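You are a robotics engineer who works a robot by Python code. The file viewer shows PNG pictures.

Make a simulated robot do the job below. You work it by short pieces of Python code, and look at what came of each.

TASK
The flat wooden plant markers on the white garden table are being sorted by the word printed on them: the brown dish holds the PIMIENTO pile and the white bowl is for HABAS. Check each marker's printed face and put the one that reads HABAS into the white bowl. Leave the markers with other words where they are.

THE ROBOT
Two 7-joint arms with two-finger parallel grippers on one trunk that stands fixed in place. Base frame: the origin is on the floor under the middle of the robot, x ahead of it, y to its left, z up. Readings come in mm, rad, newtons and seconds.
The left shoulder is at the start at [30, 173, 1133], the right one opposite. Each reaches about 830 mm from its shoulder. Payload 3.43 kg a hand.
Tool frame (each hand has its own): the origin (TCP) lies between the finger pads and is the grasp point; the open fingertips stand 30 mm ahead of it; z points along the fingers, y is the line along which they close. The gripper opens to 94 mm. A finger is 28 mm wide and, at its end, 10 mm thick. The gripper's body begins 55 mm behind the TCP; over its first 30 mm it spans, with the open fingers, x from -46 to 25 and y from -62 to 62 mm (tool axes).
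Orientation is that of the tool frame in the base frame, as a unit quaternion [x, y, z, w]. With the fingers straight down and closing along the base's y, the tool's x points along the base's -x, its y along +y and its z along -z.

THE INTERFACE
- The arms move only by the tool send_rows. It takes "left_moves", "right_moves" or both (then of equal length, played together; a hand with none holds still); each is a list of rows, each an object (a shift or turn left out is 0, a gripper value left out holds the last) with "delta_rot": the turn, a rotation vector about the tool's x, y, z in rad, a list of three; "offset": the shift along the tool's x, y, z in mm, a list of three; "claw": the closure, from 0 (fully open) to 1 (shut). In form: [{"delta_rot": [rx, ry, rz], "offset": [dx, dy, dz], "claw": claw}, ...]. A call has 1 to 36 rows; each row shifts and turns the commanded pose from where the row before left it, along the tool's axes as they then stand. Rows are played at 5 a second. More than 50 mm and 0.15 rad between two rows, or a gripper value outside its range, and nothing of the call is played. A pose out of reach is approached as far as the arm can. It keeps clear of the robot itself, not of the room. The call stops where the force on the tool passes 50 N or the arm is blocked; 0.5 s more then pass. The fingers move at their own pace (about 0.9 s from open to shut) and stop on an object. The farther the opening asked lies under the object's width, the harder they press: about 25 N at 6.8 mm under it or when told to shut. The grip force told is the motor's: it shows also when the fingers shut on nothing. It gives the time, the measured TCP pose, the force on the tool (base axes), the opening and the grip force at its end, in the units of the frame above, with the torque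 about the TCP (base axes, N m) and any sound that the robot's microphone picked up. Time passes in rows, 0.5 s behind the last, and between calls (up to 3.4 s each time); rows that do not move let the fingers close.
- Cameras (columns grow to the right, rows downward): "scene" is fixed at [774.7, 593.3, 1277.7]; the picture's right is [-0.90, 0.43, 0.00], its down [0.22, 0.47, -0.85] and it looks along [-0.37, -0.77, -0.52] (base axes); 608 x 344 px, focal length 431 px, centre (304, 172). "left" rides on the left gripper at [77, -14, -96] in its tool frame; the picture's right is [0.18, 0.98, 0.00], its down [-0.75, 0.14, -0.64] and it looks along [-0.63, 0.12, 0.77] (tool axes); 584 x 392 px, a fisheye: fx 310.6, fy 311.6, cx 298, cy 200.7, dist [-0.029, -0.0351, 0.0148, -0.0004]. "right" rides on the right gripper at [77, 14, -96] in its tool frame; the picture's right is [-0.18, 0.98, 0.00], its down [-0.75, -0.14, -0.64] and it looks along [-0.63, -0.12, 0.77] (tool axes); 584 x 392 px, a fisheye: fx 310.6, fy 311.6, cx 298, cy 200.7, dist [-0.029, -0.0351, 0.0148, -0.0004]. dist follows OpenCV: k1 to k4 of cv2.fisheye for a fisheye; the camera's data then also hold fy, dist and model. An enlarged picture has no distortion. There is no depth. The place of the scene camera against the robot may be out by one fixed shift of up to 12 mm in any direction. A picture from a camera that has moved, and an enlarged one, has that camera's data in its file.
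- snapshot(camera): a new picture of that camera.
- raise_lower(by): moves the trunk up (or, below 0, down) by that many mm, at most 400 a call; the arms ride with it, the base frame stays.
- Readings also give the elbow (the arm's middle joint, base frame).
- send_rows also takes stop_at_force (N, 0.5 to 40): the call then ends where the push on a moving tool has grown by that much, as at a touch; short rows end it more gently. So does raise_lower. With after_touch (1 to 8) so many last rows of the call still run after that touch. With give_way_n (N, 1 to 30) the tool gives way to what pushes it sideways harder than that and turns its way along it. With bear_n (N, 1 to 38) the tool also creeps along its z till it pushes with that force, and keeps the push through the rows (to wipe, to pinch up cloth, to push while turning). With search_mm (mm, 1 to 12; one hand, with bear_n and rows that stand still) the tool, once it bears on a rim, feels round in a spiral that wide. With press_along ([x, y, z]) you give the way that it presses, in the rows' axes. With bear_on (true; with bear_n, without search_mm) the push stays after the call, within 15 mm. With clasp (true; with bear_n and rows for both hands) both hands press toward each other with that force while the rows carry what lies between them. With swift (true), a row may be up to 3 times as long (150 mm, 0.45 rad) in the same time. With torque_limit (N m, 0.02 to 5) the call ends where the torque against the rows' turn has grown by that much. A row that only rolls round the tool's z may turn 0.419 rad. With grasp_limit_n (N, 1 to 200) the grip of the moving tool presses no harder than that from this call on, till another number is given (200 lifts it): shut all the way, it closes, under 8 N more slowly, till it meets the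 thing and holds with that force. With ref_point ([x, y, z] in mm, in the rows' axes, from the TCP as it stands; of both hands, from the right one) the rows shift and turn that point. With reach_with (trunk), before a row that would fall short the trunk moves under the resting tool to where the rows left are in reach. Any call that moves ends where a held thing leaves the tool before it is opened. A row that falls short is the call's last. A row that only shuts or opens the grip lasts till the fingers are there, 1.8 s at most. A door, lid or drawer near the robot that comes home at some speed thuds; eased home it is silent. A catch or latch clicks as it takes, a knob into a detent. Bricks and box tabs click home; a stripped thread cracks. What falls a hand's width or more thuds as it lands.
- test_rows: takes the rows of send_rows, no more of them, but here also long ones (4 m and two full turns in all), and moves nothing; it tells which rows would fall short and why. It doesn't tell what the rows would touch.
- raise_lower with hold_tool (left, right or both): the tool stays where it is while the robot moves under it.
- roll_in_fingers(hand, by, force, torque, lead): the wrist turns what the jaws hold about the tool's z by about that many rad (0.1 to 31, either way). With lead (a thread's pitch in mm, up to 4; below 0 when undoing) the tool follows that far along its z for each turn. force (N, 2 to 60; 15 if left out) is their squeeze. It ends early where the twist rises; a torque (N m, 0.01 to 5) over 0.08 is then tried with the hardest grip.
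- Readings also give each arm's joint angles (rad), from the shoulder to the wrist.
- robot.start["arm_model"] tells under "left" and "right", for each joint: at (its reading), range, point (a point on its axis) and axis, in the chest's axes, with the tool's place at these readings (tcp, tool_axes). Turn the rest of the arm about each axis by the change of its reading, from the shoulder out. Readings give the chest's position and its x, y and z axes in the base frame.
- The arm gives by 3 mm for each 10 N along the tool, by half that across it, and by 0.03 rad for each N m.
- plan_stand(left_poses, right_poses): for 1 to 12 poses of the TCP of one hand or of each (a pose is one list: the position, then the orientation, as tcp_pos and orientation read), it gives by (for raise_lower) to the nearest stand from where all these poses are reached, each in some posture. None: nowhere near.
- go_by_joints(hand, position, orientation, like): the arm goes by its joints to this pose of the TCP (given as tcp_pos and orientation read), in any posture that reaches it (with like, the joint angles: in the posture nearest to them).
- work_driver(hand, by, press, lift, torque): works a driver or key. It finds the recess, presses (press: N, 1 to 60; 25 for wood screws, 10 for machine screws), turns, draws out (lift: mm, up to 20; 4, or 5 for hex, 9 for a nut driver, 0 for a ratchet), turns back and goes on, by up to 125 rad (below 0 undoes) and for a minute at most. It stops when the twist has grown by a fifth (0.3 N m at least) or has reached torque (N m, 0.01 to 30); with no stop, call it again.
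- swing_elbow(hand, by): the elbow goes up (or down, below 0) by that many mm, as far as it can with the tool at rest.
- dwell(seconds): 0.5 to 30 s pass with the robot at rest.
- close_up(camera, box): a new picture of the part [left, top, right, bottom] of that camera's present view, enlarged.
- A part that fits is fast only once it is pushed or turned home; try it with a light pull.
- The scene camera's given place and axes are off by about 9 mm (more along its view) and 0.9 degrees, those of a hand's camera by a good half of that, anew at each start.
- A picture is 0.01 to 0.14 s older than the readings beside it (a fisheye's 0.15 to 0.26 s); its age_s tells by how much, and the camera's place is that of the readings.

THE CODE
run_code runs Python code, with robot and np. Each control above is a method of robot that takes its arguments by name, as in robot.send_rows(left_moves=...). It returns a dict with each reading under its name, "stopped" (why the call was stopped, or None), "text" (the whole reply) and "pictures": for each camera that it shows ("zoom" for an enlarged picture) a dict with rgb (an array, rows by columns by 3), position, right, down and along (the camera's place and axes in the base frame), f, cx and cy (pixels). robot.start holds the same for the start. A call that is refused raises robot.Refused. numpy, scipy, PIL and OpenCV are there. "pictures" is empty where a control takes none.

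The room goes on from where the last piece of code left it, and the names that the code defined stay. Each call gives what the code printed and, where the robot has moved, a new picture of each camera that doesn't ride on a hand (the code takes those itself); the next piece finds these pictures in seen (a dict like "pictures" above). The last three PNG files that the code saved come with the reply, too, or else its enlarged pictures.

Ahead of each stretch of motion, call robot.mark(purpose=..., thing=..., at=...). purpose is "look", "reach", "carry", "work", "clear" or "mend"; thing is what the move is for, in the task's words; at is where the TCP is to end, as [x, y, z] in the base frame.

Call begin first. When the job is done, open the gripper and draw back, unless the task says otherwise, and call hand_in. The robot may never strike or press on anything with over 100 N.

Request:
begin()

```text
The code runs in /workdir/runs/start0.
time_s: 0.0
left_tcp_pos: [418.7, 198.5, 1048.8]
left_orientation: [0.001, 1.0, 0.0, -0.001]
left_wrist_force: [-0.1, 0.6, 0.2]
left_wrist_torque: [0.0, 0.0, -0.04]
left_gripper_width: 93.9
left_grasp_force: 0.0
left_joint angles: [-0.026, 0.342, 0.023, 1.948, -0.454, 0.922, 0.339]
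left_elbow: [171.7, 269.0, 1409.3]
right_tcp_pos: [463.7, -232.3, 1011.1]
right_orientation: [0.0, 1.0, 0.001, 0.0]
right_wrist_force: [0.4, -0.1, -0.2]
right_wrist_torque: [-0.01, -0.02, 0.0]
right_gripper_width: 93.9
right_grasp_force: 0.1
right_joint angles: [0.091, 0.503, 0.038, 1.784, -0.48, 0.894, 0.253]
right_elbow: [212.2, -276.3, 1375.8]
trunk travel left (down, up): [-250.0, 160.0]
chest position: [-0.4, 0.7, 1133.6]
chest axes: [[1.0, -0.0002, 0.0], [0.0002, 1.0, 0.0], [0.0, 0.0, 1.0]]
at 0 s; pictures: scene
```

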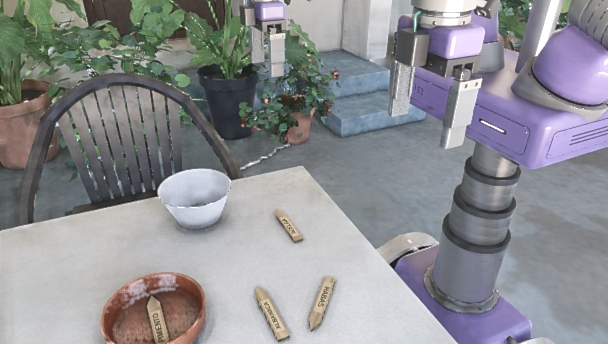

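```python
from PIL import Image
import json
print(robot.start.keys())
for k,v in robot.start['pictures'].items():
    print(k,{a:b for a,b in v.items() if a!='rgb'})
print(robot.start['arm_model'])
L=robot.snapshot(camera='left'); R=robot.snapshot(camera='right')
print(L['text'])
for n,p in (('left',L),('right',R)):
    pp=p['pictures'][n]
    print({a:b for a,b in pp.items() if a!='rgb'})
    Image.fromarray(pp['rgb']).resize((1168,784),Image.LANCZOS).save(n+'0.png')
z=robot.close_up(camera='scene',box=[230,190,370,344])
Image.fromarray(z['pictures']['zoom']['rgb']).save('z0.png')
print({a:b for a,b in z['pictures']['zoom'].items() if a!='rgb'})
```

```text
dict_keys(['stopped', 'text', 'time_s', 'left_tcp_pos', 'left_orientation', 'left_wrist_force', 'left_wrist_torque', 'left_gripper_width', 'left_grasp_force', 'left_joint angles', 'left_elbow', 'right_tcp_pos', 'right_orientation', 'right_wrist_force', 'right_wrist_torque', 'right_gripper_width', 'right_grasp_force', 'right_joint angles', 'right_elbow', 'trunk travel left (down, up)', 'chest position', 'chest axes', 'pictures', 'arm_model'])
scene {'position': array([ 774.7,  593.3, 1277.7]), 'right': array([-0.9032,  0.4293,  0.    ]), 'down': array([ 0.2249,  0.4732, -0.8518]), 'along': array([-0.3657, -0.7693, -0.5239]), 'f': 430.6, 'cx': 304.0, 'cy': 172.0, 'age_s': 0.028}
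right {'position': array([ 387.5, -218.3, 1107.7]), 'right': array([1.853e-01, 9.826e-01, 6.000e-04]), 'down': array([ 0.7536, -0.1425,  0.6416]), 'along': array([ 0.6306, -0.1184, -0.767 ]), 'f': 310.6, 'cx': 298.0, 'cy': 200.7, 'fy': 311.6, 'dist': array([-0.029 , -0.0351,  0.0148, -0.0004]), 'model': 'fisheye', 'age_s': 0.172}
left {'position': array([ 343.3,  186.8, 1144.5]), 'right': array([-1.843e-01,  9.829e-01,  4.000e-04]), 'down': array([0.7532, 0.1409, 0.6426]), 'along': array([ 0.6315,  0.1187, -0.7662]), 'f': 310.6, 'cx': 298.0, 'cy': 200.7, 'fy': 311.6, 'dist': array([-0.029 , -0.0351,  0.0148, -0.0004]), 'model': 'fisheye', 'age_s': 0.227}
{'left': {'at': [-0.02653, 0.34208, 0.02217, 1.94849, -0.45448, 0.92084, 0.3379], 'range': [[-2.25147, 2.25147], [-1.46608, 2.05949], [-2.56563, 2.56563], [0.03491, 2.56563], [-2.86234, 2.86234], [-2.00713, 2.00713], [-3.00197, 3.00197]], 'point': [[30.0, 119.2, -148.5], [30.0, 173.4, 0.0], [62.4, 203.9, 85.9], [171.5, 269.2, 275.7], [266.4, 252.4, 243.5], [418.4, 198.9, 121.0], [418.4, 198.9, 51.0]], 'axis': [[0.0, 0.3429, 0.9394], [0.0265, 0.939, -0.3428], [-0.3353, -0.3147, -0.888], [0.0475, 0.9357, -0.3495], [-0.751, 0.2641, 0.6051], [0.3318, 0.9434, 0.0], [0.0, 0.0, 1.0]], 'slides': [False, False, False, False, False, False, False], 'tcp': [418.4, 198.9, -84.0], 'tool_axes': [[-1.0, 0.0002, 0.0], [0.0002, 1.0, 0.0], [0.0, 0.0, -1.0]]}, 'right': {'at': [0.09163, 0.50196, 0.03857, 1.78338, -0.47927, 0.89448, 0.2529], 'range': [[-2.25147, 2.25147], [-1.46608, 2.05949], [-2.56563, 2.56563], [0.03491, 2.56563], [-2.86234, 2.86234], [-2.00713, 2.00713], [-3.00197, 3.00197]], 'point': [[30.0, -119.2, -148.5], [30.0, -173.4, 0.0], [76.3, -206.5, 78.2], [215.5, -279.2, 244.1], [310.6, -271.6, 209.1], [463.4, -232.1, 82.4], [463.4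, -232.1, 12.4]], 'axis': [[0.0, 0.3429, -0.9394], [0.0914, 0.9354, 0.3415], [0.4791, -0.3419, 0.8084], [0.0576, 0.9313, 0.3597], [0.7551, 0.1951, -0.626], [-0.2501, 0.9682, 0.0001], [-0.0001, 0.0001, -1.0]], 'slides': [False, False, False, False, False, False, False], 'tcp': [463.4, -232.1, -122.6], 'tool_axes': [[-1.0, 0.0002, 0.0001], [0.0002, 1.0, 0.0], [-0.0001, 0.0001, -1.0]]}}
taken
{'position': array([ 343.3,  186.8, 1144.5]), 'right': array([-1.843e-01,  9.829e-01,  4.000e-04]), 'down': array([0.7532, 0.1409, 0.6426]), 'along': array([ 0.6315,  0.1187, -0.7662]), 'f': 310.6, 'cx': 298.0, 'cy': 200.7, 'fy': 311.6, 'dist': array([-0.029 , -0.0351,  0.0148, -0.0004]), 'model': 'fisheye', 'age_s': 0.227}
{'position': array([ 387.5, -218.3, 1107.7]), 'right': array([1.853e-01, 9.826e-01, 6.000e-04]), 'down': array([ 0.7536, -0.1425,  0.6416]), 'along': array([ 0.6306, -0.1184, -0.767 ]), 'f': 310.6, 'cx': 298.0, 'cy': 200.7, 'fy': 311.6, 'dist': array([-0.029 , -0.0351,  0.0148, -0.0004]), 'model': 'fisheye', 'age_s': 0.172}
{'position': array([ 774.7,  593.3, 1277.7]), 'right': array([-0.9032,  0.4293,  0.    ]), 'down': array([ 0.2249,  0.4732, -0.8518]), 'along': array([-0.3657, -0.7693, -0.5239]), 'f': 961.8, 'cx': 312.9, 'cy': -40.2, 'age_s': 0.028}
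at 0 s; pictures: left0.png, right0.png, z0.png
```

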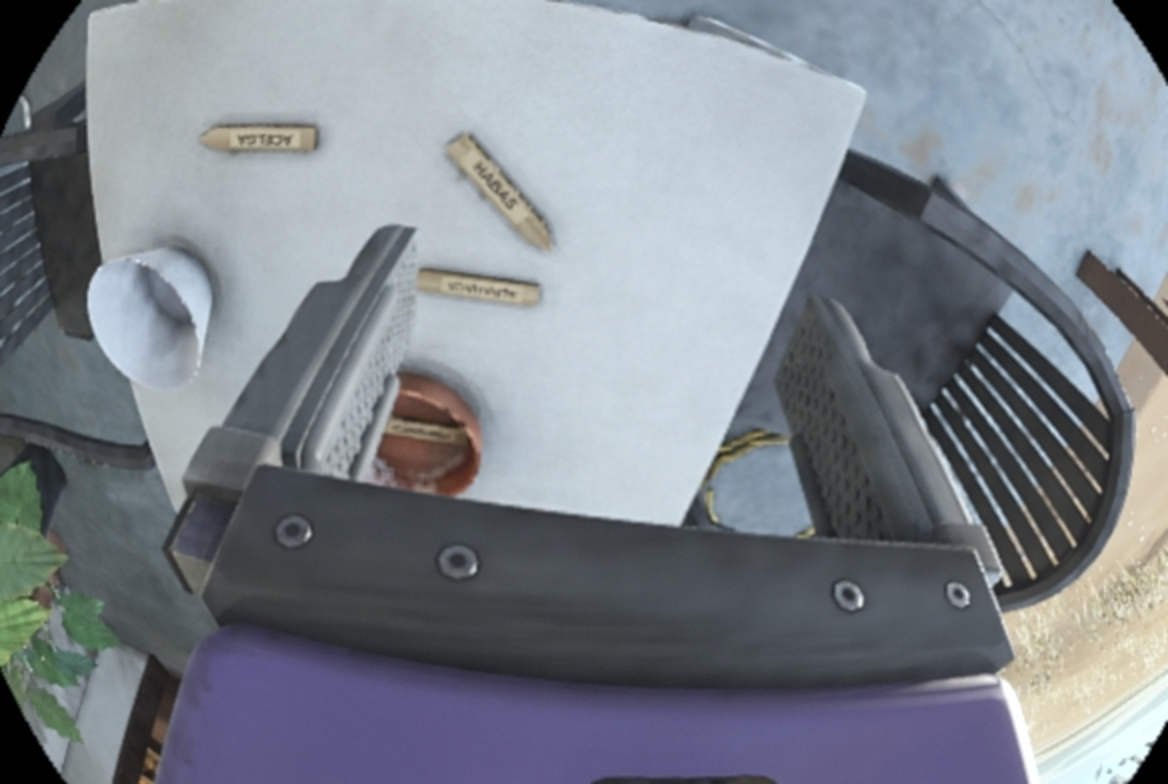

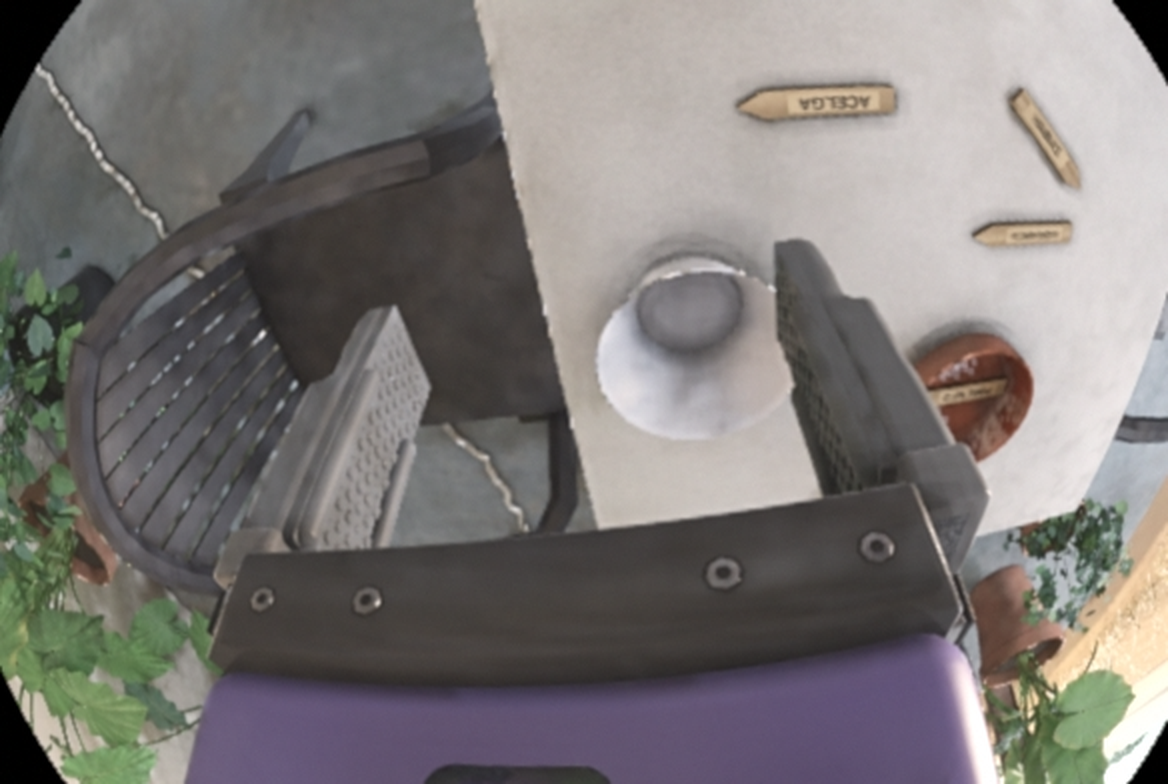

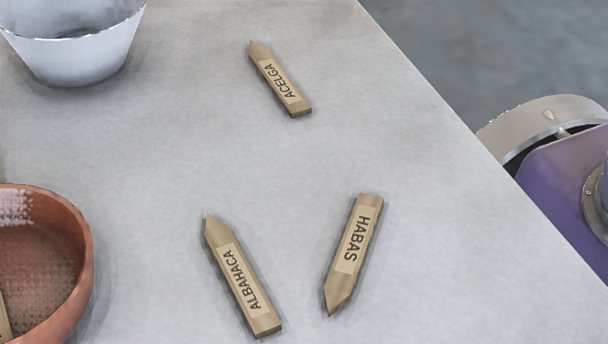

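```python
Z={}
def zoom(cam,box,name):
    z=robot.close_up(camera=cam,box=box)['pictures']['zoom']
    Z[name]=z
    Image.fromarray(z['rgb']).save(name+'.png')
    print(name,z['rgb'].shape,{a:(np.round(b,4).tolist() if not isinstance(b,str) else b) for a,b in z.items() if a!='rgb'})
    return z
zoom('scene',[265,268,375,336],'sH')
zoom('left',[200,55,305,135],'lH')
zoom('right',[470,35,575,105],'rH')
```

```text
sH (344, 608, 3) {'position': [774.7, 593.3, 1277.7], 'right': [-0.9032, 0.4293, 0.0], 'down': [0.2249, 0.4732, -0.8518], 'along': [-0.3657, -0.7693, -0.5239], 'f': 2178.2, 'cx': 223.1, 'cy': -485.6, 'age_s': 0.028}
lH (584, 584, 3) {'position': [343.3, 186.8, 1144.5], 'right': [-0.1843, 0.9829, 0.0004], 'down': [0.7532, 0.1409, 0.6426], 'along': [0.6315, 0.1187, -0.7662], 'f': 1519.9, 'cx': 546.5, 'cy': 859.9, 'age_s': 0.227}
rH (584, 584, 3) {'position': [387.5, -218.3, 1107.7], 'right': [0.1853, 0.9826, 0.0006], 'down': [0.7536, -0.1425, 0.6416], 'along': [0.6306, -0.1184, -0.767], 'f': 551.3, 'cx': -362.3, 'cy': 674.3, 'age_s': 0.172}
at 0 s; pictures: sH.png, lH.png, rH.png
```

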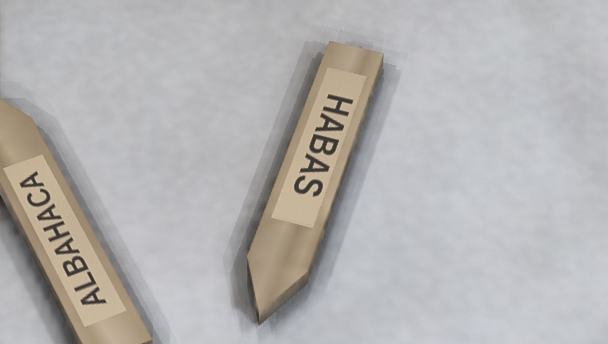

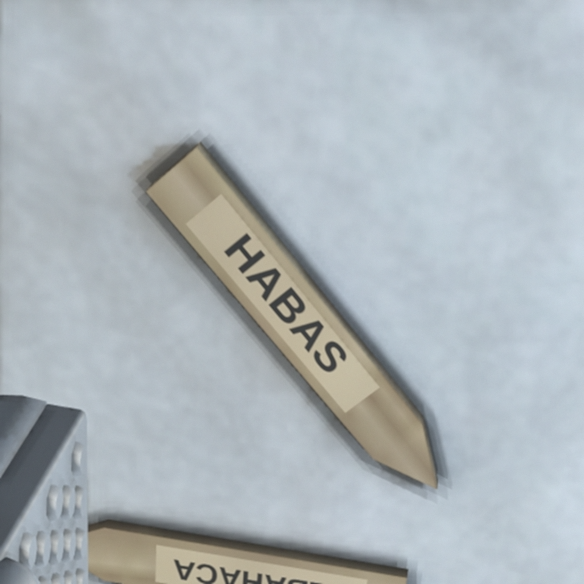

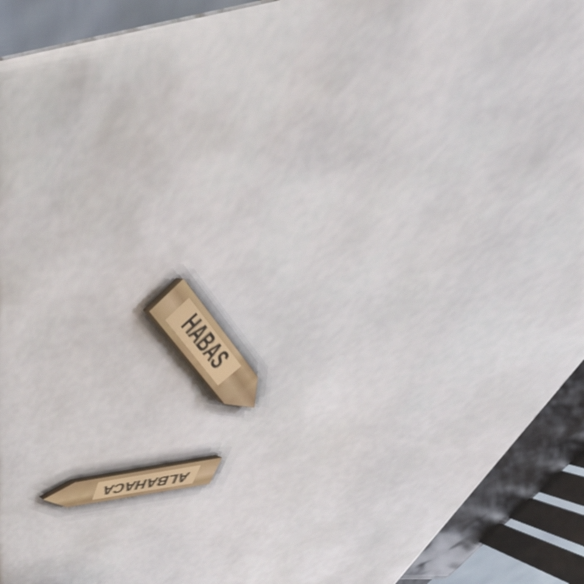

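```python
import cv2
def ray(p,u,v):
    if p.get('model')=='fisheye':
        K=np.array([[p['f'],0,p['cx']],[0,p['fy'],p['cy']],[0,0,1]])
        x,y=cv2.fisheye.undistortPoints(np.array([[[u,v]]],float),K,np.array(p['dist'],float))[0,0]
    else:
        x=(u-p['cx'])/p['f']; y=(v-p['cy'])/p.get('fy',p['f'])
    d=np.array(p['right'])*x+np.array(p['down'])*y+np.array(p['along'])
    return np.array(p['position'],float),d/np.linalg.norm(d)
def tri(rs):
    A=np.zeros((3,3));b=np.zeros(3)
    for o,d in rs:
        M=np.eye(3)-np.outer(d,d);A+=M;b+=M@o
    X=np.linalg.solve(A,b)
    return X,[round(float(np.linalg.norm((np.eye(3)-np.outer(d,d))@(X-o))),1) for o,d in rs]
def onz(r,z):
    o,d=r; return o+d*(z-o[2])/d[2]
def proj(p,X):
    v=np.array(X,float)-p['position']; c=np.array([v@p['right'],v@p['down'],v@p['along']])
    if p.get('model')=='fisheye':
        K=np.array([[p['f'],0,p['cx']],[0,p['fy'],p['cy']],[0,0,1]])
        return cv2.fisheye.distortPoints((c[:2]/c[2]).reshape(1,1,2),K,np.array(p['dist'],float))[0,0]
    return np.array([p['cx']+p['f']*c[0]/c[2],p['cy']+p.get('fy',p['f'])*c[1]/c[2]])
pts={'TL':((367,76),(221,194),(189,297)),'TR':((312,228),(379,386),(241,367)),'BR':((272,218),(346,412),(219,386)),'BL':((327,68),(186,224),(166,318)),
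'buttT':((383,53),(199,145),(183,279)),'buttB':((330,41),(147,191),(149,311)),'tip':((258,318),(436,487),(255,407))}
for k,(s,l,r) in pts.items():
    rs=[ray(Z['sH'],*s),ray(Z['lH'],*l),ray(Z['rH'],*r)]
    X,e=tri(rs); X2,e2=tri(rs[1:]); X3,e3=tri(rs[:2])
    print(k,X.round(1),e,'LR',X2.round(1),e2,'SL',X3.round(1),e3)
zoom('scene',[140,160,250,240],'sB')
zoom('right',[285,105,415,235],'rB')
zoom('scene',[90,262,220,344],'sD')
```

```text
TL [489.6 114.8 696. ] [4.5, 6.2, 3.8] LR [492.9 119.4 684.4] [0.1, 0.1] SL [489.4 119.3 703.8] [3.8, 3.8]
TR [538.  165.7 695.9] [3.9, 5.7, 3.6] LR [542.1 170.9 685.3] [0.7, 0.7] SL [537.  168.7 701.8] [3.6, 3.6]
BR [548.1 156.5 696.1] [4.0, 5.7, 3.4] LR [552.3 161.6 685.5] [0.6, 0.6] SL [547.1 159.7 701.9] [3.8, 3.8]
BL [499.9 105.3 695.6] [4.7, 6.3, 3.3] LR [502.9 109.8 684.5] [0.4, 0.4] SL [499.9 109.6 703. ] [4.2, 4.2]
buttT [478.6 107.6 695.4] [4.9, 6.8, 3.9] LR [481.7 112.4 683.1] [0.5, 0.5] SL [478.3 112.2 703.3] [4.4, 4.4]
buttB [493.2  93.8 695.2] [4.8, 6.6, 3.7] LR [496.6  98.1 683.3] [0.1, 0.1] SL [492.9  98.6 703.2] [4.2, 4.2]
tip [568.6 188.3 694.4] [3.3, 4.8, 2.7] LR [572.2 193.1 685.7] [0.4, 0.4] SL [567.8 190.5 698.9] [3.3, 3.3]
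sB (344, 608, 3) {'position': [774.7, 593.3, 1277.7], 'right': [-0.9032, 0.4293, 0.0], 'down': [0.2249, 0.4732, -0.8518], 'along': [-0.3657, -0.7693, -0.5239], 'f': 1851.5, 'cx': 772.7, 'cy': 51.6, 'age_s': 0.028}
rB (584, 584, 3) {'position': [387.5, -218.3, 1107.7], 'right': [0.1853, 0.9826, 0.0006], 'down': [0.7536, -0.1425, 0.6416], 'along': [0.6306, -0.1184, -0.767], 'f': 1277.7, 'cx': 55.2, 'cy': 432.8, 'age_s': 0.172}
sD (344, 608, 3) {'position': [774.7, 593.3, 1277.7], 'right': [-0.9032, 0.4293, 0.0], 'down': [0.2249, 0.4732, -0.8518], 'along': [-0.3657, -0.7693, -0.5239], 'f': 1806.3, 'cx': 929.1, 'cy': -377.6, 'age_s': 0.028}
at 0 s; pictures: sB.png, rB.png, sD.png
```

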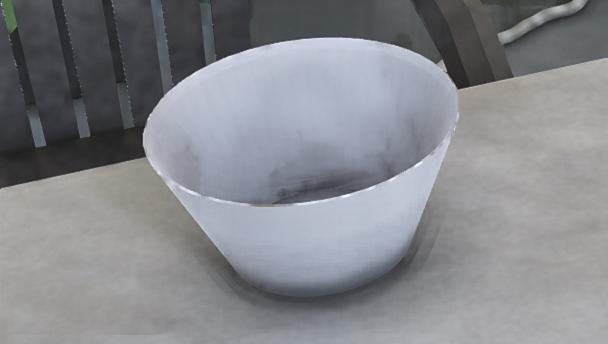

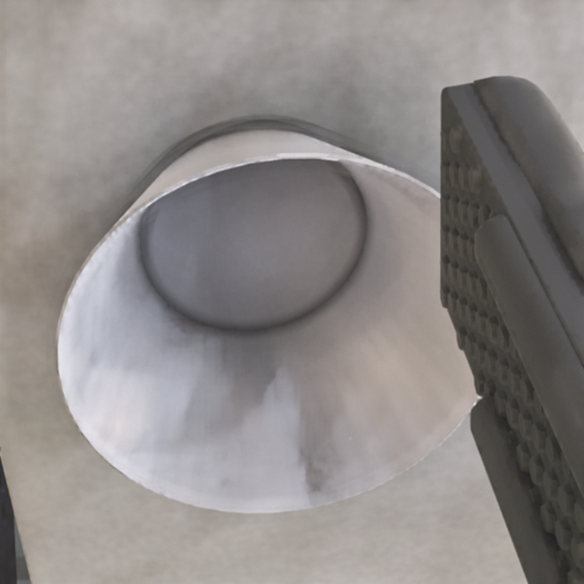

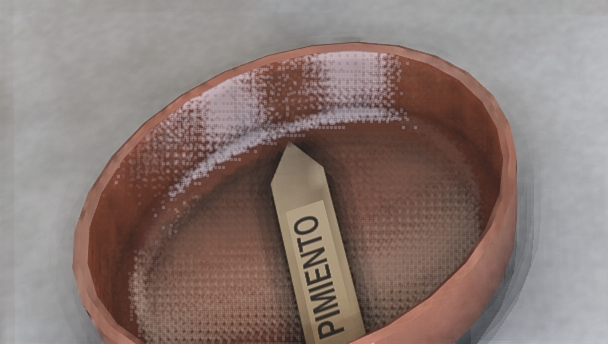

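```python
zoom('left',[30,110,125,205],'lB')
zoom('right',[355,10,465,90],'rA')
zoom('left',[85,35,175,105],'lA')
```

```text
lB (584, 584, 3) {'position': [343.3, 186.8, 1144.5], 'right': [-0.1843, 0.9829, 0.0004], 'down': [0.7532, 0.1409, 0.6426], 'along': [0.6315, 0.1187, -0.7662], 'f': 833.1, 'cx': 1110.5, 'cy': 470.8, 'age_s': 0.227}
rA (584, 584, 3) {'position': [387.5, -218.3, 1107.7], 'right': [0.1853, 0.9826, 0.0006], 'down': [0.7536, -0.1425, 0.6416], 'along': [0.6306, -0.1184, -0.767], 'f': 1072.3, 'cx': -209.6, 'cy': 946.0, 'age_s': 0.172}
lA (584, 584, 3) {'position': [343.3, 186.8, 1144.5], 'right': [-0.1843, 0.9829, 0.0004], 'down': [0.7532, 0.1409, 0.6426], 'along': [0.6315, 0.1187, -0.7662], 'f': 1035.0, 'cx': 1037.0, 'cy': 869.5, 'age_s': 0.227}
at 0 s; pictures: lB.png, rA.png, lA.png
```

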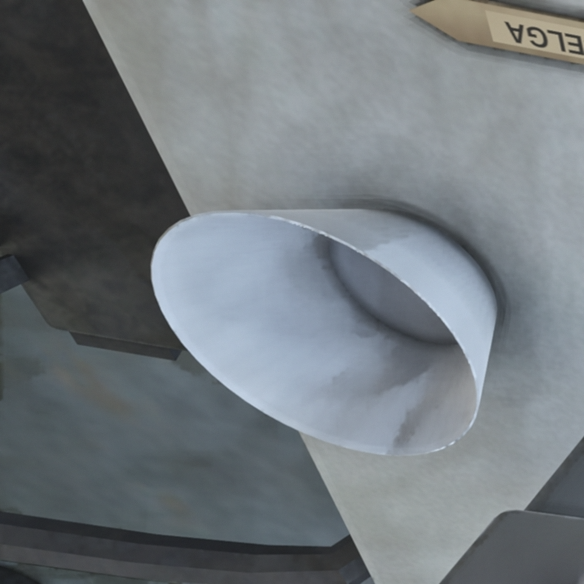

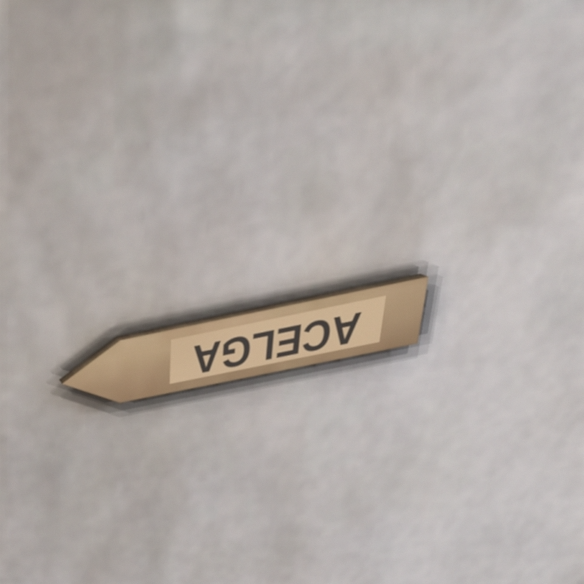

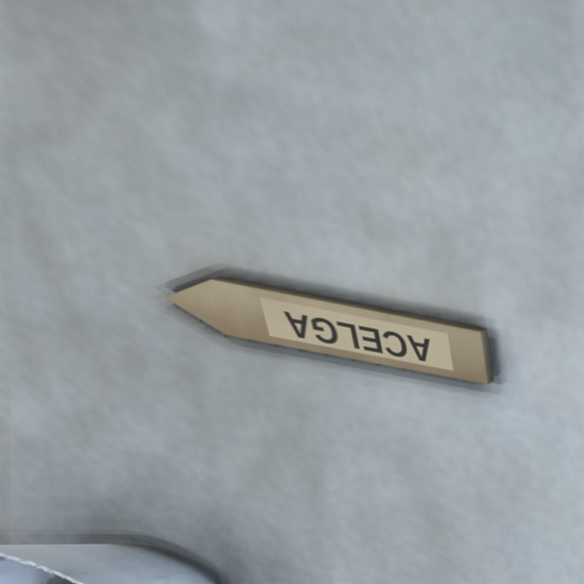

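```python
from scipy.optimize import least_squares
for k,(l,r) in {'a':((259,296),(170,339)),'b':((269,337),(169,384)),'c':((448,333),(386,296)),'d':((455,371),(379,342)),'tip':((167,298),(62,381))}.items():
    X,e=tri([ray(Z['lA'],*l),ray(Z['rA'],*r)]);print(k,X.round(1),e)
rim={'sB':[(143,140),(160,100),(220,60),(330,38),(400,47),(445,72),(459,105),(440,147),(380,184),(270,205),(200,196),(160,172)],
'rB':[(57,345),(70,290),(110,232),(180,183),(290,154),(370,163),(435,194),(478,400),(420,460),(340,499),(260,513),(170,497),(100,452),(68,402)],
'lB':[(151,270),(165,232),(215,212),(280,218),(350,247),(420,297),(462,350),(477,400),(462,440),(410,455),(340,447),(260,411),(195,358),(162,310)]}
def fit(rim,keys,x0):
    def res(p):
        o=[]
        for k in keys:
            for uv in rim[k]:
                X=onz(ray(Z[k],*uv),p[2]); o.append(np.hypot(X[0]-p[0],X[1]-p[1])-p[3])
        return o
    s=least_squares(res,x0);return s.x.round(1),np.round(np.std(s.fun),2)
for ks in (['rB','lB'],['sB','rB'],['sB','lB'],['sB','rB','lB']):
    print(ks,fit(rim,ks,[560,-180,770,70]))
flo={'rB':[(139,245),(150,283),(190,318),(250,331),(310,314),(355,270),(368,220),(355,178),(145,212)],
'lB':[(329,245),(338,278),(370,312),(410,336),(450,344)]}
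print('floor',fit(flo,['rB','lB'],[560,-180,690,40]))
base={'sB':[(245,280),(280,294),(320,297),(360,289),(395,268)],'rB':[(190,150),(225,133),(265,129),(305,136)],'lB':[(380,210),(420,222),(460,250),(488,283),(497,315)]}
print('base',fit(base,['rB','lB'],[560,-180,690,40]),fit(base,['rB','lB','sB'],[560,-180,690,40]))
```

```text
a [ 489.  -101.3  681.3] [0.2, 0.2]
b [ 503.8 -101.2  681.9] [0.1, 0.1]
c [489.1 -29.2 682.2] [0.3, 0.3]
d [503.6 -29.1 681.7] [0.1, 0.1]
tip [ 496.5 -138.6  679.8] [0.4, 0.4]
['rB', 'lB'] (array([ 658.8, -191.2,  752.4,   75.8]), np.float64(0.66))
['sB', 'rB'] (array([ 651.1, -195.6,  768.4,   73.8]), np.float64(4.66))
['sB', 'lB'] (array([ 650.6, -183.4,  770.5,   74.4]), np.float64(8.95))
['sB', 'rB', 'lB'] (array([ 650.7, -190.1,  765.7,   74.4]), np.float64(7.61))
floor (array([ 658.7, -190.5,  676.7,   44.4]), np.float64(0.29))
base (array([-1343.3,  -120.2,  1144.2,  1714.5]), np.float64(0.14)) (array([ 666.1, -195.4,  647.9,   36.5]), np.float64(10.17))
at 0 s; pictures: none, as the robot has not moved
```

```python
from scipy.spatial.transform import Rotation as Ro, Slerp
R0=Ro.from_quat([0,1,0,0])
def ori(yaw,tilt=0):
    # tilt>0: fingers point outward along the heading
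    return Ro.from_euler('z',yaw,degrees=True)*Ro.from_euler('y',-tilt,degrees=True)*R0
print(ori(0,20).as_matrix().round(2))
def pose(p,r): return list(map(float,p))+r.as_quat().tolist()
def rows_from(p0,r0,ps,rs,claws=None):
    out=[];p=np.array(p0,float);r=r0
    for i,(q,s) in enumerate(zip(ps,rs)):
        row={'offset':r.inv().apply(np.array(q)-p).tolist(),'delta_rot':(r.inv()*s).as_rotvec().tolist()}
        if claws is not None and claws[i] is not None: row['claw']=float(claws[i])
        out.append(row);p=np.array(q,float);r=s
    return out
for t in (0,5,10):
    P=[pose([527,145,705],ori(46.6,t)),pose([527,145,790],ori(46.6,t)),pose([655,-191,730],ori(0,24+t)),pose([640,-191,830],ori(0,24+t))]
    print(t,robot.plan_stand(right_poses=P)['text'])
S=robot.start
pr=np.array(S['right_tcp_pos']);rr=Ro.from_quat(S['right_orientation'])
for t in (0,5,10):
    print(t,robot.test_rows(right_moves=rows_from(pr,rr,[[520,-50,850],[527,145,790],[527,145,705]],[ori(25,t),ori(46.6,t),ori(46.6,t)]))['text'])
```

```text
[[-0.94  0.    0.34]
 [ 0.    1.    0.  ]
 [-0.34  0.   -0.94]]
0 by: None
5 by: -200.0
10 by: -200.0
0 right hand would fall short: row 3 (row 3: the arm is stretched; short by 19.0 mm and 0.0 rad; the last pose is in reach with the trunk moved by -50.0 mm; with reach_with the robot looks for a place from which the rows are in reach)
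5 every row is in reach
10 every row is in reach
at 0 s; pictures: scene
```

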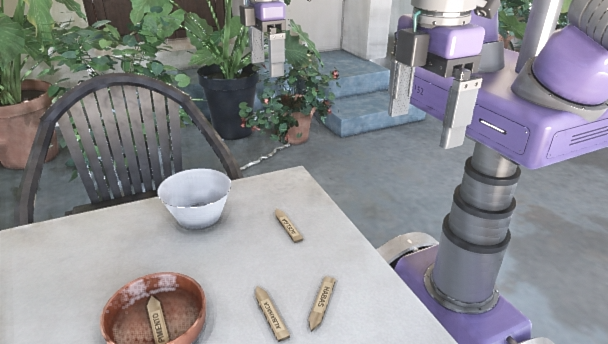

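```python
for nm,P in {'pick0':pose([527,145,705],ori(46.6,0)),'pick5':pose([527,145,705],ori(46.6,5)),'pick8':pose([527,145,705],ori(46.6,8)),'pre0':pose([527,145,790],ori(46.6,0)),'pl24':pose([650,-191,730],ori(0,24)),'pl29':pose([650,-191,730],ori(0,29)),'ab24':pose([640,-191,830],ori(0,24))}.items():
    print(nm,robot.plan_stand(right_poses=[P])['text'])
pl=np.array(S['left_tcp_pos']);rl=Ro.from_quat(S['left_orientation'])
for t in (3,5,7):
    ps=[[510,0,860],[520,138,790],[527,145,700],[527,145,780],[600,-30,830],[645,-191,820],[650,-191,725],[610,-191,830]]
    rs=[ori(30,t),ori(46.6,t),ori(46.6,t),ori(46.6,t),ori(25,t+12),ori(0,t+23),ori(0,t+23),ori(0,t+23)]
    print(t,robot.test_rows(right_moves=rows_from(pr,rr,ps,rs))['text'])
```

```text
pick0 by: -200.0
pick5 by: -200.0
pick8 by: -200.0
pre0 by: -100.0
pl24 by: -200.0
pl29 by: -200.0
ab24 by: -100.0
3 every row is in reach
5 every row is in reach
7 every row is in reach
at 0 s; pictures: scene
```

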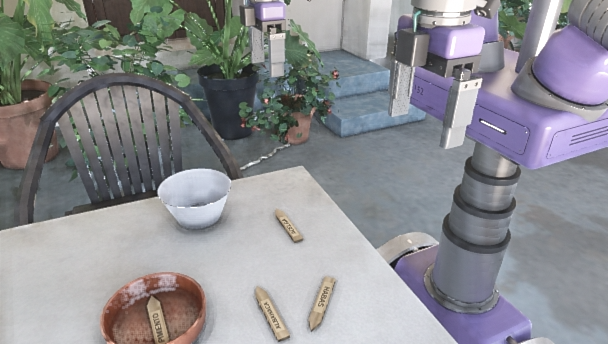

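```python
from scipy.interpolate import CubicSpline
def ease(n): return (1-np.cos(np.pi*np.arange(1,n+1)/n))/2
def path(p0,r0,wps,r1,n):
    P=np.array([p0]+list(wps),float)
    d=np.r_[0,np.cumsum(np.linalg.norm(np.diff(P,axis=0),axis=1))];d/=d[-1]
    s=ease(n)
    ps=CubicSpline(d,P,bc_type='natural')(s)
    rs=Slerp([0,1],Ro.concatenate([r0,r1]))(np.clip(s,0,1))
    return ps,[rs[i] for i in range(n)]
def cur(o,h): return np.array(o[h+'_tcp_pos']),Ro.from_quat(o[h+'_orientation'])
robot.mark(purpose='reach',thing='HABAS marker',at=[527,145,790])
o=robot.raise_lower(by=-150)
print(o['text'])
pr,rr=cur(o,'right');pl,rl=cur(o,'left')
n=15
ps,rs=path(pr,rr,[[505,-30,845],[527,145,790]],ori(46.6,0),n)
RM=rows_from(pr,rr,ps,rs,0.45*ease(n))
psl,rsl=path(pl,rl,[pl+[-40,170,50]],rl,10)
LM=rows_from(pl,rl,psl,rsl)+[{'offset':[0,0,0]}]*5
t=robot.test_rows(left_moves=LM,right_moves=RM);print(t['text'])
if 'every row' in t['text']:
    o=robot.send_rows(left_moves=LM,right_moves=RM);print(o['text'])
    cmd=(ps[-1],rs[-1])
    R1=robot.snapshot(camera='right')['pictures']['right']
    Image.fromarray(R1['rgb']).resize((1168,784),Image.LANCZOS).save('right1.png')
```

```text
time_s: 2.4
left_tcp_pos: [418.5, 199.3, 898.5]
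left_orientation: [0.001, 1.0, 0.0, -0.001]
left_wrist_force: [-0.2, -0.4, -0.7]
left_wrist_torque: [0.02, 0.02, 0.01]
left_gripper_width: 93.9
left_grasp_force: 0.0
left_joint angles: [-0.023, 0.344, 0.026, 1.95, -0.457, 0.918, 0.339]
left_elbow: [171.5, 271.7, 1261.2]
right_tcp_pos: [464.1, -231.6, 860.7]
right_orientation: [0.0, 1.0, 0.001, 0.0]
right_wrist_force: [0.2, -0.7, -0.3]
right_wrist_torque: [0.01, 0.02, -0.01]
right_gripper_width: 93.9
right_grasp_force: 0.0
right_joint angles: [0.087, 0.503, 0.033, 1.784, -0.476, 0.892, 0.251]
right_elbow: [217.1, -283.1, 1227.8]
trunk travel left (down, up): [-100.0, 310.0]
chest position: [-0.5, 0.2, 984.4]
chest axes: [[1.0, 0.0, -0.0002], [0.0, 1.0, 0.0], [0.0002, 0.0, 1.0]]
every row is in reach
time_s: 5.8
left_tcp_pos: [378.2, 369.4, 949.1]
left_orientation: [0.001, 1.0, 0.0, -0.001]
left_wrist_force: [-0.5, -0.3, -0.3]
left_wrist_torque: [0.01, 0.0, 0.0]
left_gripper_width: 93.9
left_grasp_force: 0.1
left_joint angles: [0.26, 0.15, -0.096, 1.833, -0.361, 1.063, -0.192]
left_elbow: [108.4, 306.8, 1268.6]
right_tcp_pos: [525.9, 145.0, 788.4]
right_orientation: [-0.394, 0.919, -0.001, -0.001]
right_wrist_force: [0.5, 0.6, 0.0]
right_wrist_torque: [0.0, -0.02, -0.01]
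right_gripper_width: 52.0
right_grasp_force: 0.0
right_joint angles: [-0.45, 1.318, 0.229, 0.906, -0.571, 1.183, 0.009]
right_elbow: [316.1, -56.3, 1077.6]
left joints allow a turn about the tool's z of: [2.793, -3.316]
right joints allow a turn about the tool's z of: [3.316, -3.142]
trunk travel left (down, up): [-100.0, 310.0]
chest position: [-0.7, 0.3, 984.2]
chest axes: [[1.0, 0.0, 0.0001], [0.0, 1.0, -0.0001], [-0.0001, 0.0001, 1.0]]
at 6 s; pictures: scene, right1.png
```

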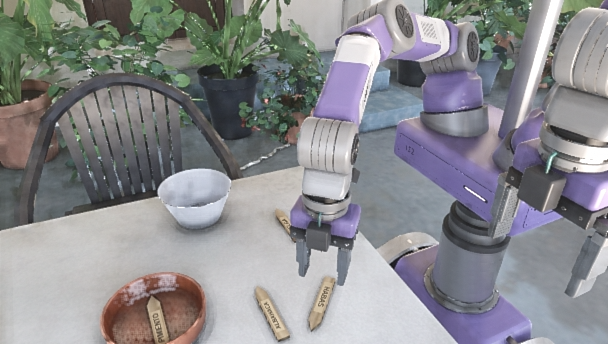

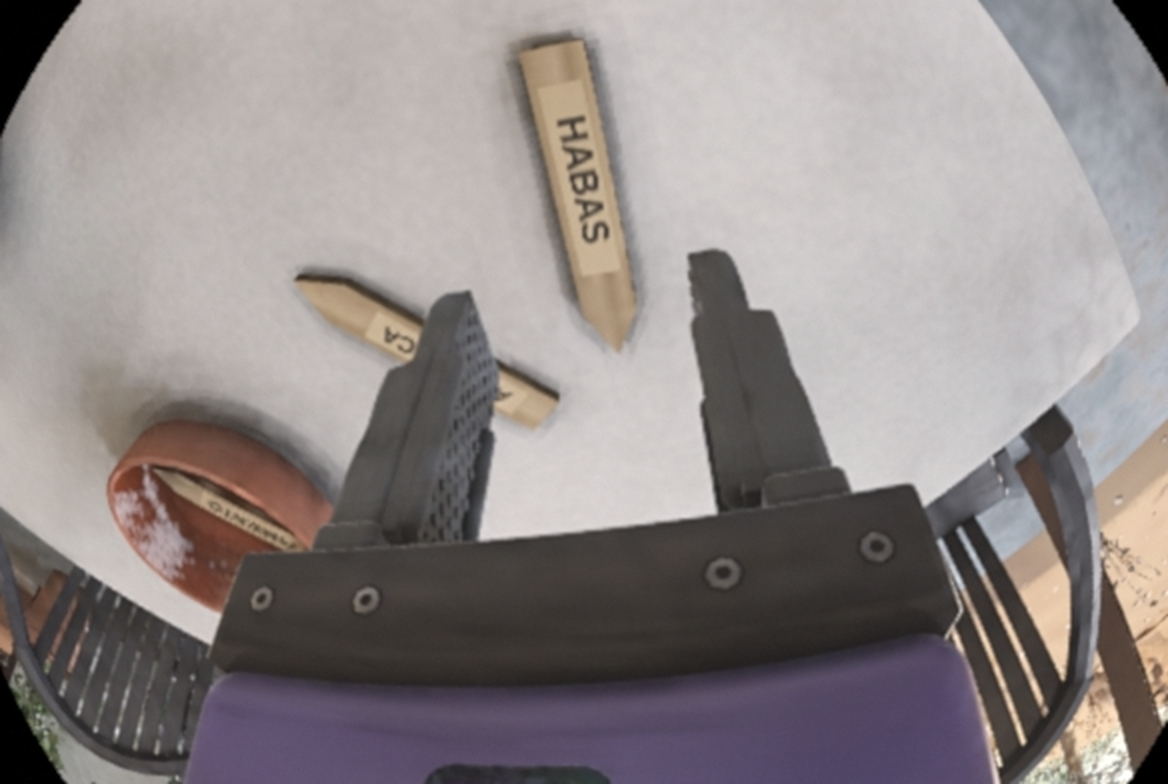

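```python
zoom('right',[200,10,380,190],'rH1')
zoom('scene',[270,225,380,340],'sH1')
L1=robot.snapshot(camera='left')['pictures']['left']
Image.fromarray(L1['rgb']).resize((1168,784),Image.LANCZOS).save('left1.png')
```

```text
rH1 (584, 584, 3) {'position': [463.1, 98.2, 885.8], 'right': [-0.5847, 0.8113, -0.001], 'down': [0.6222, 0.4492, 0.6413], 'along': [0.5207, 0.3743, -0.7673], 'f': 811.9, 'cx': 319.7, 'cy': 611.7, 'age_s': 0.179}
sH1 (344, 608, 3) {'position': [774.7, 593.3, 1277.7], 'right': [-0.9032, 0.4293, 0.0], 'down': [0.2249, 0.4732, -0.8518], 'along': [-0.3657, -0.7693, -0.5239], 'f': 1288.0, 'cx': 241.2, 'cy': -158.5, 'age_s': 0.035}
at 6 s; pictures: rH1.png, sH1.png, left1.png
```

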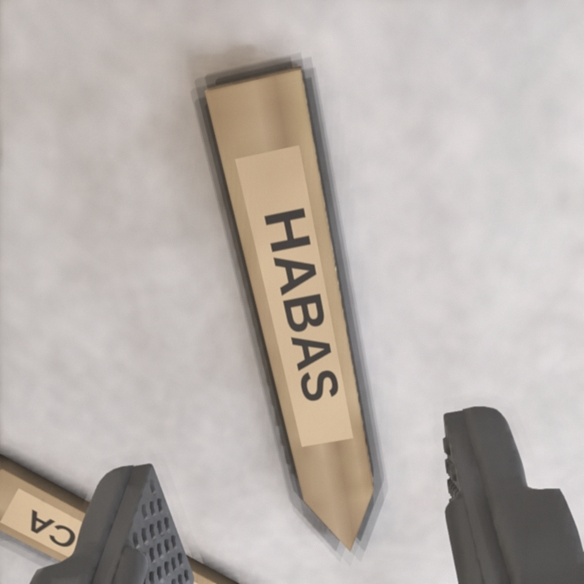

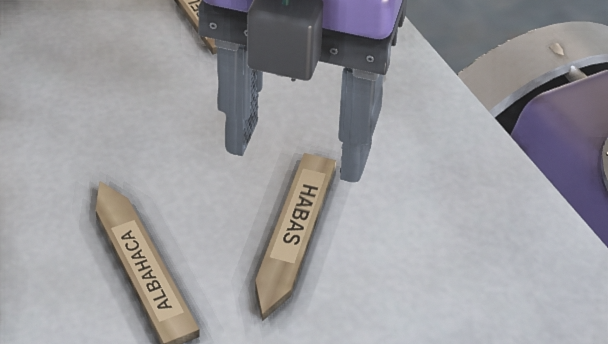

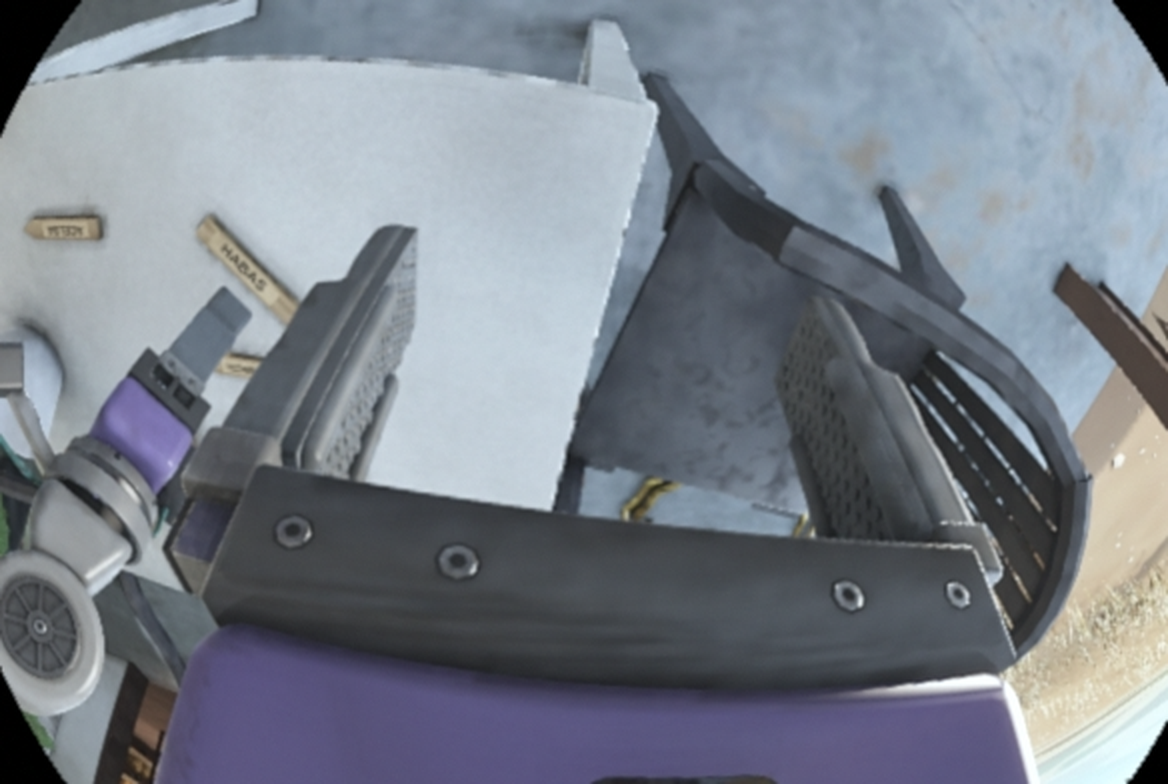

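```python
near={'TL':(299,146),'TR':(353,438),'BR':(301,447),'BL':(235,158),'buttT':(301,69),'buttB':(205,89),'tip':(349,549)}
for k,uv in near.items():
    s,l,r=pts[k]
    a=ray(Z['rH1'],*uv)
    X,e=tri([a,ray(Z['rH'],*r)]);X2,e2=tri([a,ray(Z['lH'],*l)]);X3,e3=tri([a,ray(Z['sH'],*s)])
    print(k,'RR',X.round(1),e,'RL',X2.round(1),e2,'RS',X3.round(1),e3, 'z688',onz(a,688).round(1))
# fingertips check
p,r=cur(o,'right')
for y in (-26,26):
    for x in (10,14,-10):
        X=p+r.apply([x,y,30]); print(x,y,proj(Z['rH1'],X).round(0),proj(Z['sH1'],X).round(0))
```

```text
TL RR [492.7 114.9 690. ] [1.2, 1.2] RL [497.7 116.8 668.8] [0.5, 0.5] RS [491.2 114.1 702.7] [0.8, 0.8] z688 [494.2 114.9 688. ]
TR RR [540.5 164.7 692.4] [0.3, 0.3] RL [546.8 170.6 675.1] [0.9, 0.9] RS [537.9 162.8 698.8] [0.4, 0.4] z688 [542.6 166.3 688. ]
BR RR [550.2 154.8 693.5] [0.3, 0.3] RL [558.7 160.9 672.7] [1.1, 1.1] RS [547.9 153.5 698.8] [0.3, 0.3] z688 [553.  156.5 688. ]
BL RR [502.3 105.  690.6] [1.4, 1.4] RL [509.6 106.1 665. ] [0.6, 0.6] RS [501.3 104.5 702. ] [0.0, 0.0] z688 [504.2 105.  688. ]
buttT RR [481.6 107.4 689.6] [0.9, 0.9] RL [485.5 109.  666.3] [1.0, 1.0] RS [480.6 107.  702.8] [0.7, 0.7] z688 [482.7 107.4 688. ]
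buttB RR [495.9  93.4 689.7] [0.9, 0.9] RL [502.2  93.5 663.2] [1.2, 1.2] RS [494.5  93.7 702.5] [0.1, 0.1] z688 [497.1  93.3 688. ]
tip RR [568.7 184.4 694.8] [0.0, 0.0] RL [578.1 193.1 675.4] [1.1, 1.1] RS [568.3 184.5 695.1] [0.3, 0.3] z688 [572.4 187.5 688. ]
10 -26 [173. 469.] [260. 135.]
14 -26 [167. 449.] [262. 130.]
-10 -26 [204. 558.] [249. 160.]
10 26 [466. 419.] [350. 157.]
14 26 [465. 398.] [352. 152.]
-10 26 [474. 516.] [341. 182.]
at 6 s; pictures: none, as the robot has not moved
```

```python
robot.mark(purpose='reach',thing='HABAS marker',at=[526,145,716])
p,r=cur(o,'right')
tgt=np.array([526.,144.5,729.])
ps=[cmd[0]+(tgt-p)*s for s in ease(5)]
o=robot.send_rows(right_moves=rows_from(cmd[0],cmd[1],ps,[cmd[1]]*5))
print(o['stopped'],o['right_tcp_pos'],o['right_wrist_force'])
if o['stopped'] is None:
    o=robot.send_rows(right_moves=[{'offset':[0,0,2.0]}]*15+[{'offset':[0,0,-1.5]}],stop_at_force=3,after_touch=1)
    print(o['text'])
R2=robot.snapshot(camera='right')['pictures']['right']
Image.fromarray(R2['rgb']).resize((1168,784),Image.LANCZOS).save('right2.png')
zoom('scene',[270,255,380,340],'sH2')
```

```text
None [526.5, 143.7, 729.1] [-0.4, -0.7, -0.4]
time_s: 9.6
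left_tcp_pos: [378.3, 369.3, 949.1]
left_orientation: [0.001, 1.0, 0.0, -0.001]
left_wrist_force: [0.2, 0.2, -0.6]
left_wrist_torque: [0.03, 0.0, -0.04]
left_gripper_width: 93.9
left_grasp_force: 0.0
left_joint angles: [0.26, 0.15, -0.096, 1.833, -0.361, 1.063, -0.192]
left_elbow: [108.4, 306.8, 1268.6]
right_tcp_pos: [526.7, 144.5, 721.6]
right_orientation: [-0.394, 0.919, -0.001, 0.0]
right_wrist_force: [-0.1, -1.1, 0.2]
right_wrist_torque: [0.01, 0.0, 0.0]
right_gripper_width: 52.0
right_grasp_force: 0.0
right_joint angles: [-0.428, 1.436, 0.199, 0.878, -0.585, 1.08, 0.007]
right_elbow: [318.9, -43.3, 1041.6]
right joints allow a turn about the tool's z of: [3.316, -3.142]
a touch in row 7; it went on from row 16
trunk travel left (down, up): [-101.0, 309.0]
chest position: [-0.7, 0.2, 984.2]
chest axes: [[1.0, 0.0, 0.0], [0.0, 1.0, 0.0], [0.0, 0.0, 1.0]]
sH2 (344, 608, 3) {'position': [774.7, 593.3, 1277.7], 'right': [-0.9032, 0.4293, 0.0], 'down': [0.2249, 0.4732, -0.8518], 'along': [-0.3657, -0.7693, -0.5239], 'f': 1742.6, 'cx': 219.0, 'cy': -335.9, 'age_s': 0.049}
at 10 s; pictures: scene, right2.png, sH2.png
```

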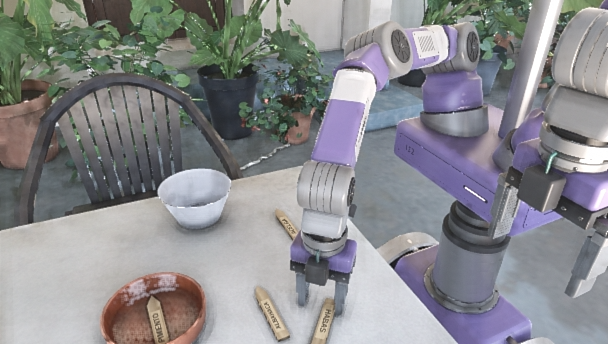

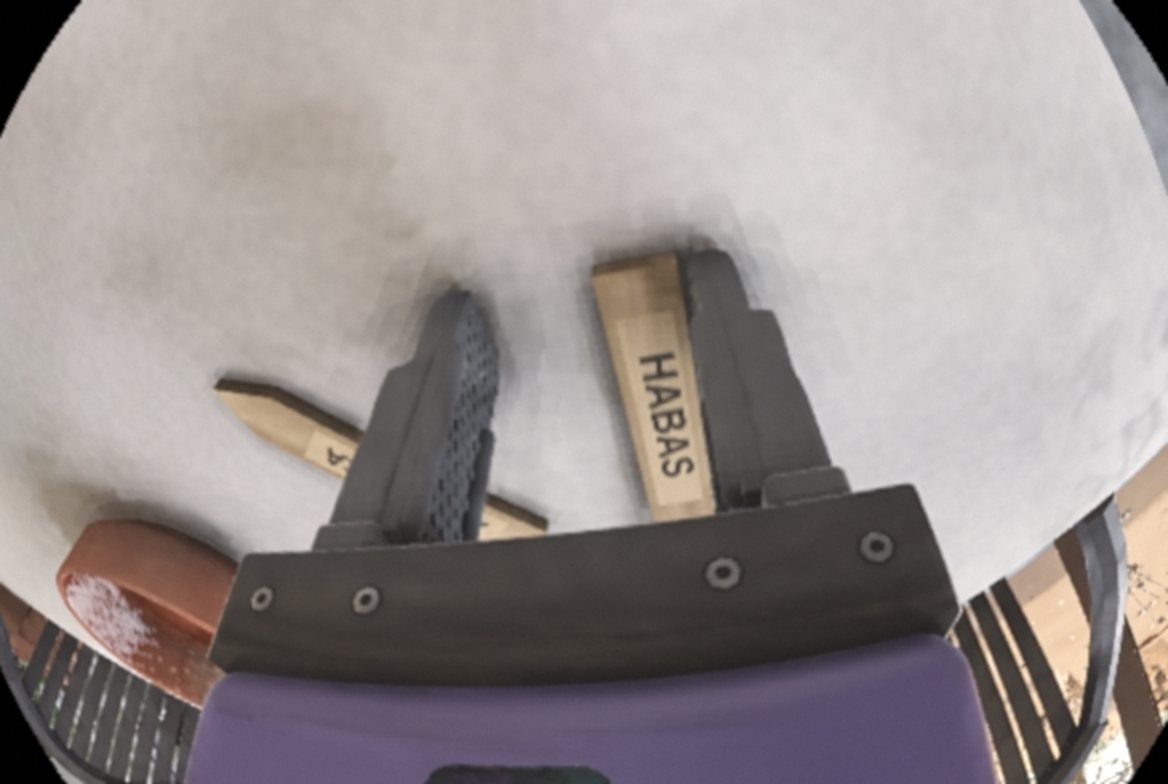

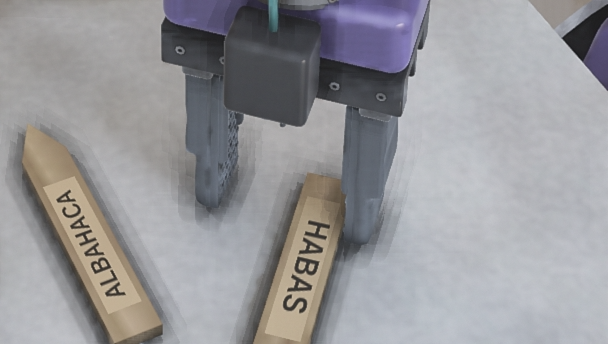

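```python
zoom('right',[220,105,400,285],'rH2')
zoom('right',[90,150,300,300],'rAl2')
L2=robot.snapshot(camera='left')['pictures']['left']
zoom('left',[70,90,200,220],'lH2')
```

```text
rH2 (584, 584, 3) {'position': [463.3, 97.7, 819.5], 'right': [-0.5835, 0.8121, -0.0018], 'down': [0.6225, 0.4486, 0.6413], 'along': [0.5217, 0.373, -0.7672], 'f': 937.7, 'cx': 250.1, 'cy': 311.5, 'age_s': 0.16}
rAl2 (584, 584, 3) {'position': [463.3, 97.7, 819.5], 'right': [-0.5835, 0.8121, -0.0018], 'down': [0.6225, 0.4486, 0.6413], 'along': [0.5217, 0.373, -0.7672], 'f': 673.8, 'cx': 579.3, 'cy': 221.5, 'age_s': 0.16}
lH2 (584, 584, 3) {'position': [301.3, 356.0, 1045.6], 'right': [-0.1838, 0.983, -0.0006], 'down': [0.7535, 0.1413, 0.6421], 'along': [0.6312, 0.1177, -0.7667], 'f': 854.9, 'cx': 864.2, 'cy': 467.1, 'age_s': 0.215}
at 10 s; pictures: rH2.png, rAl2.png, lH2.png
```

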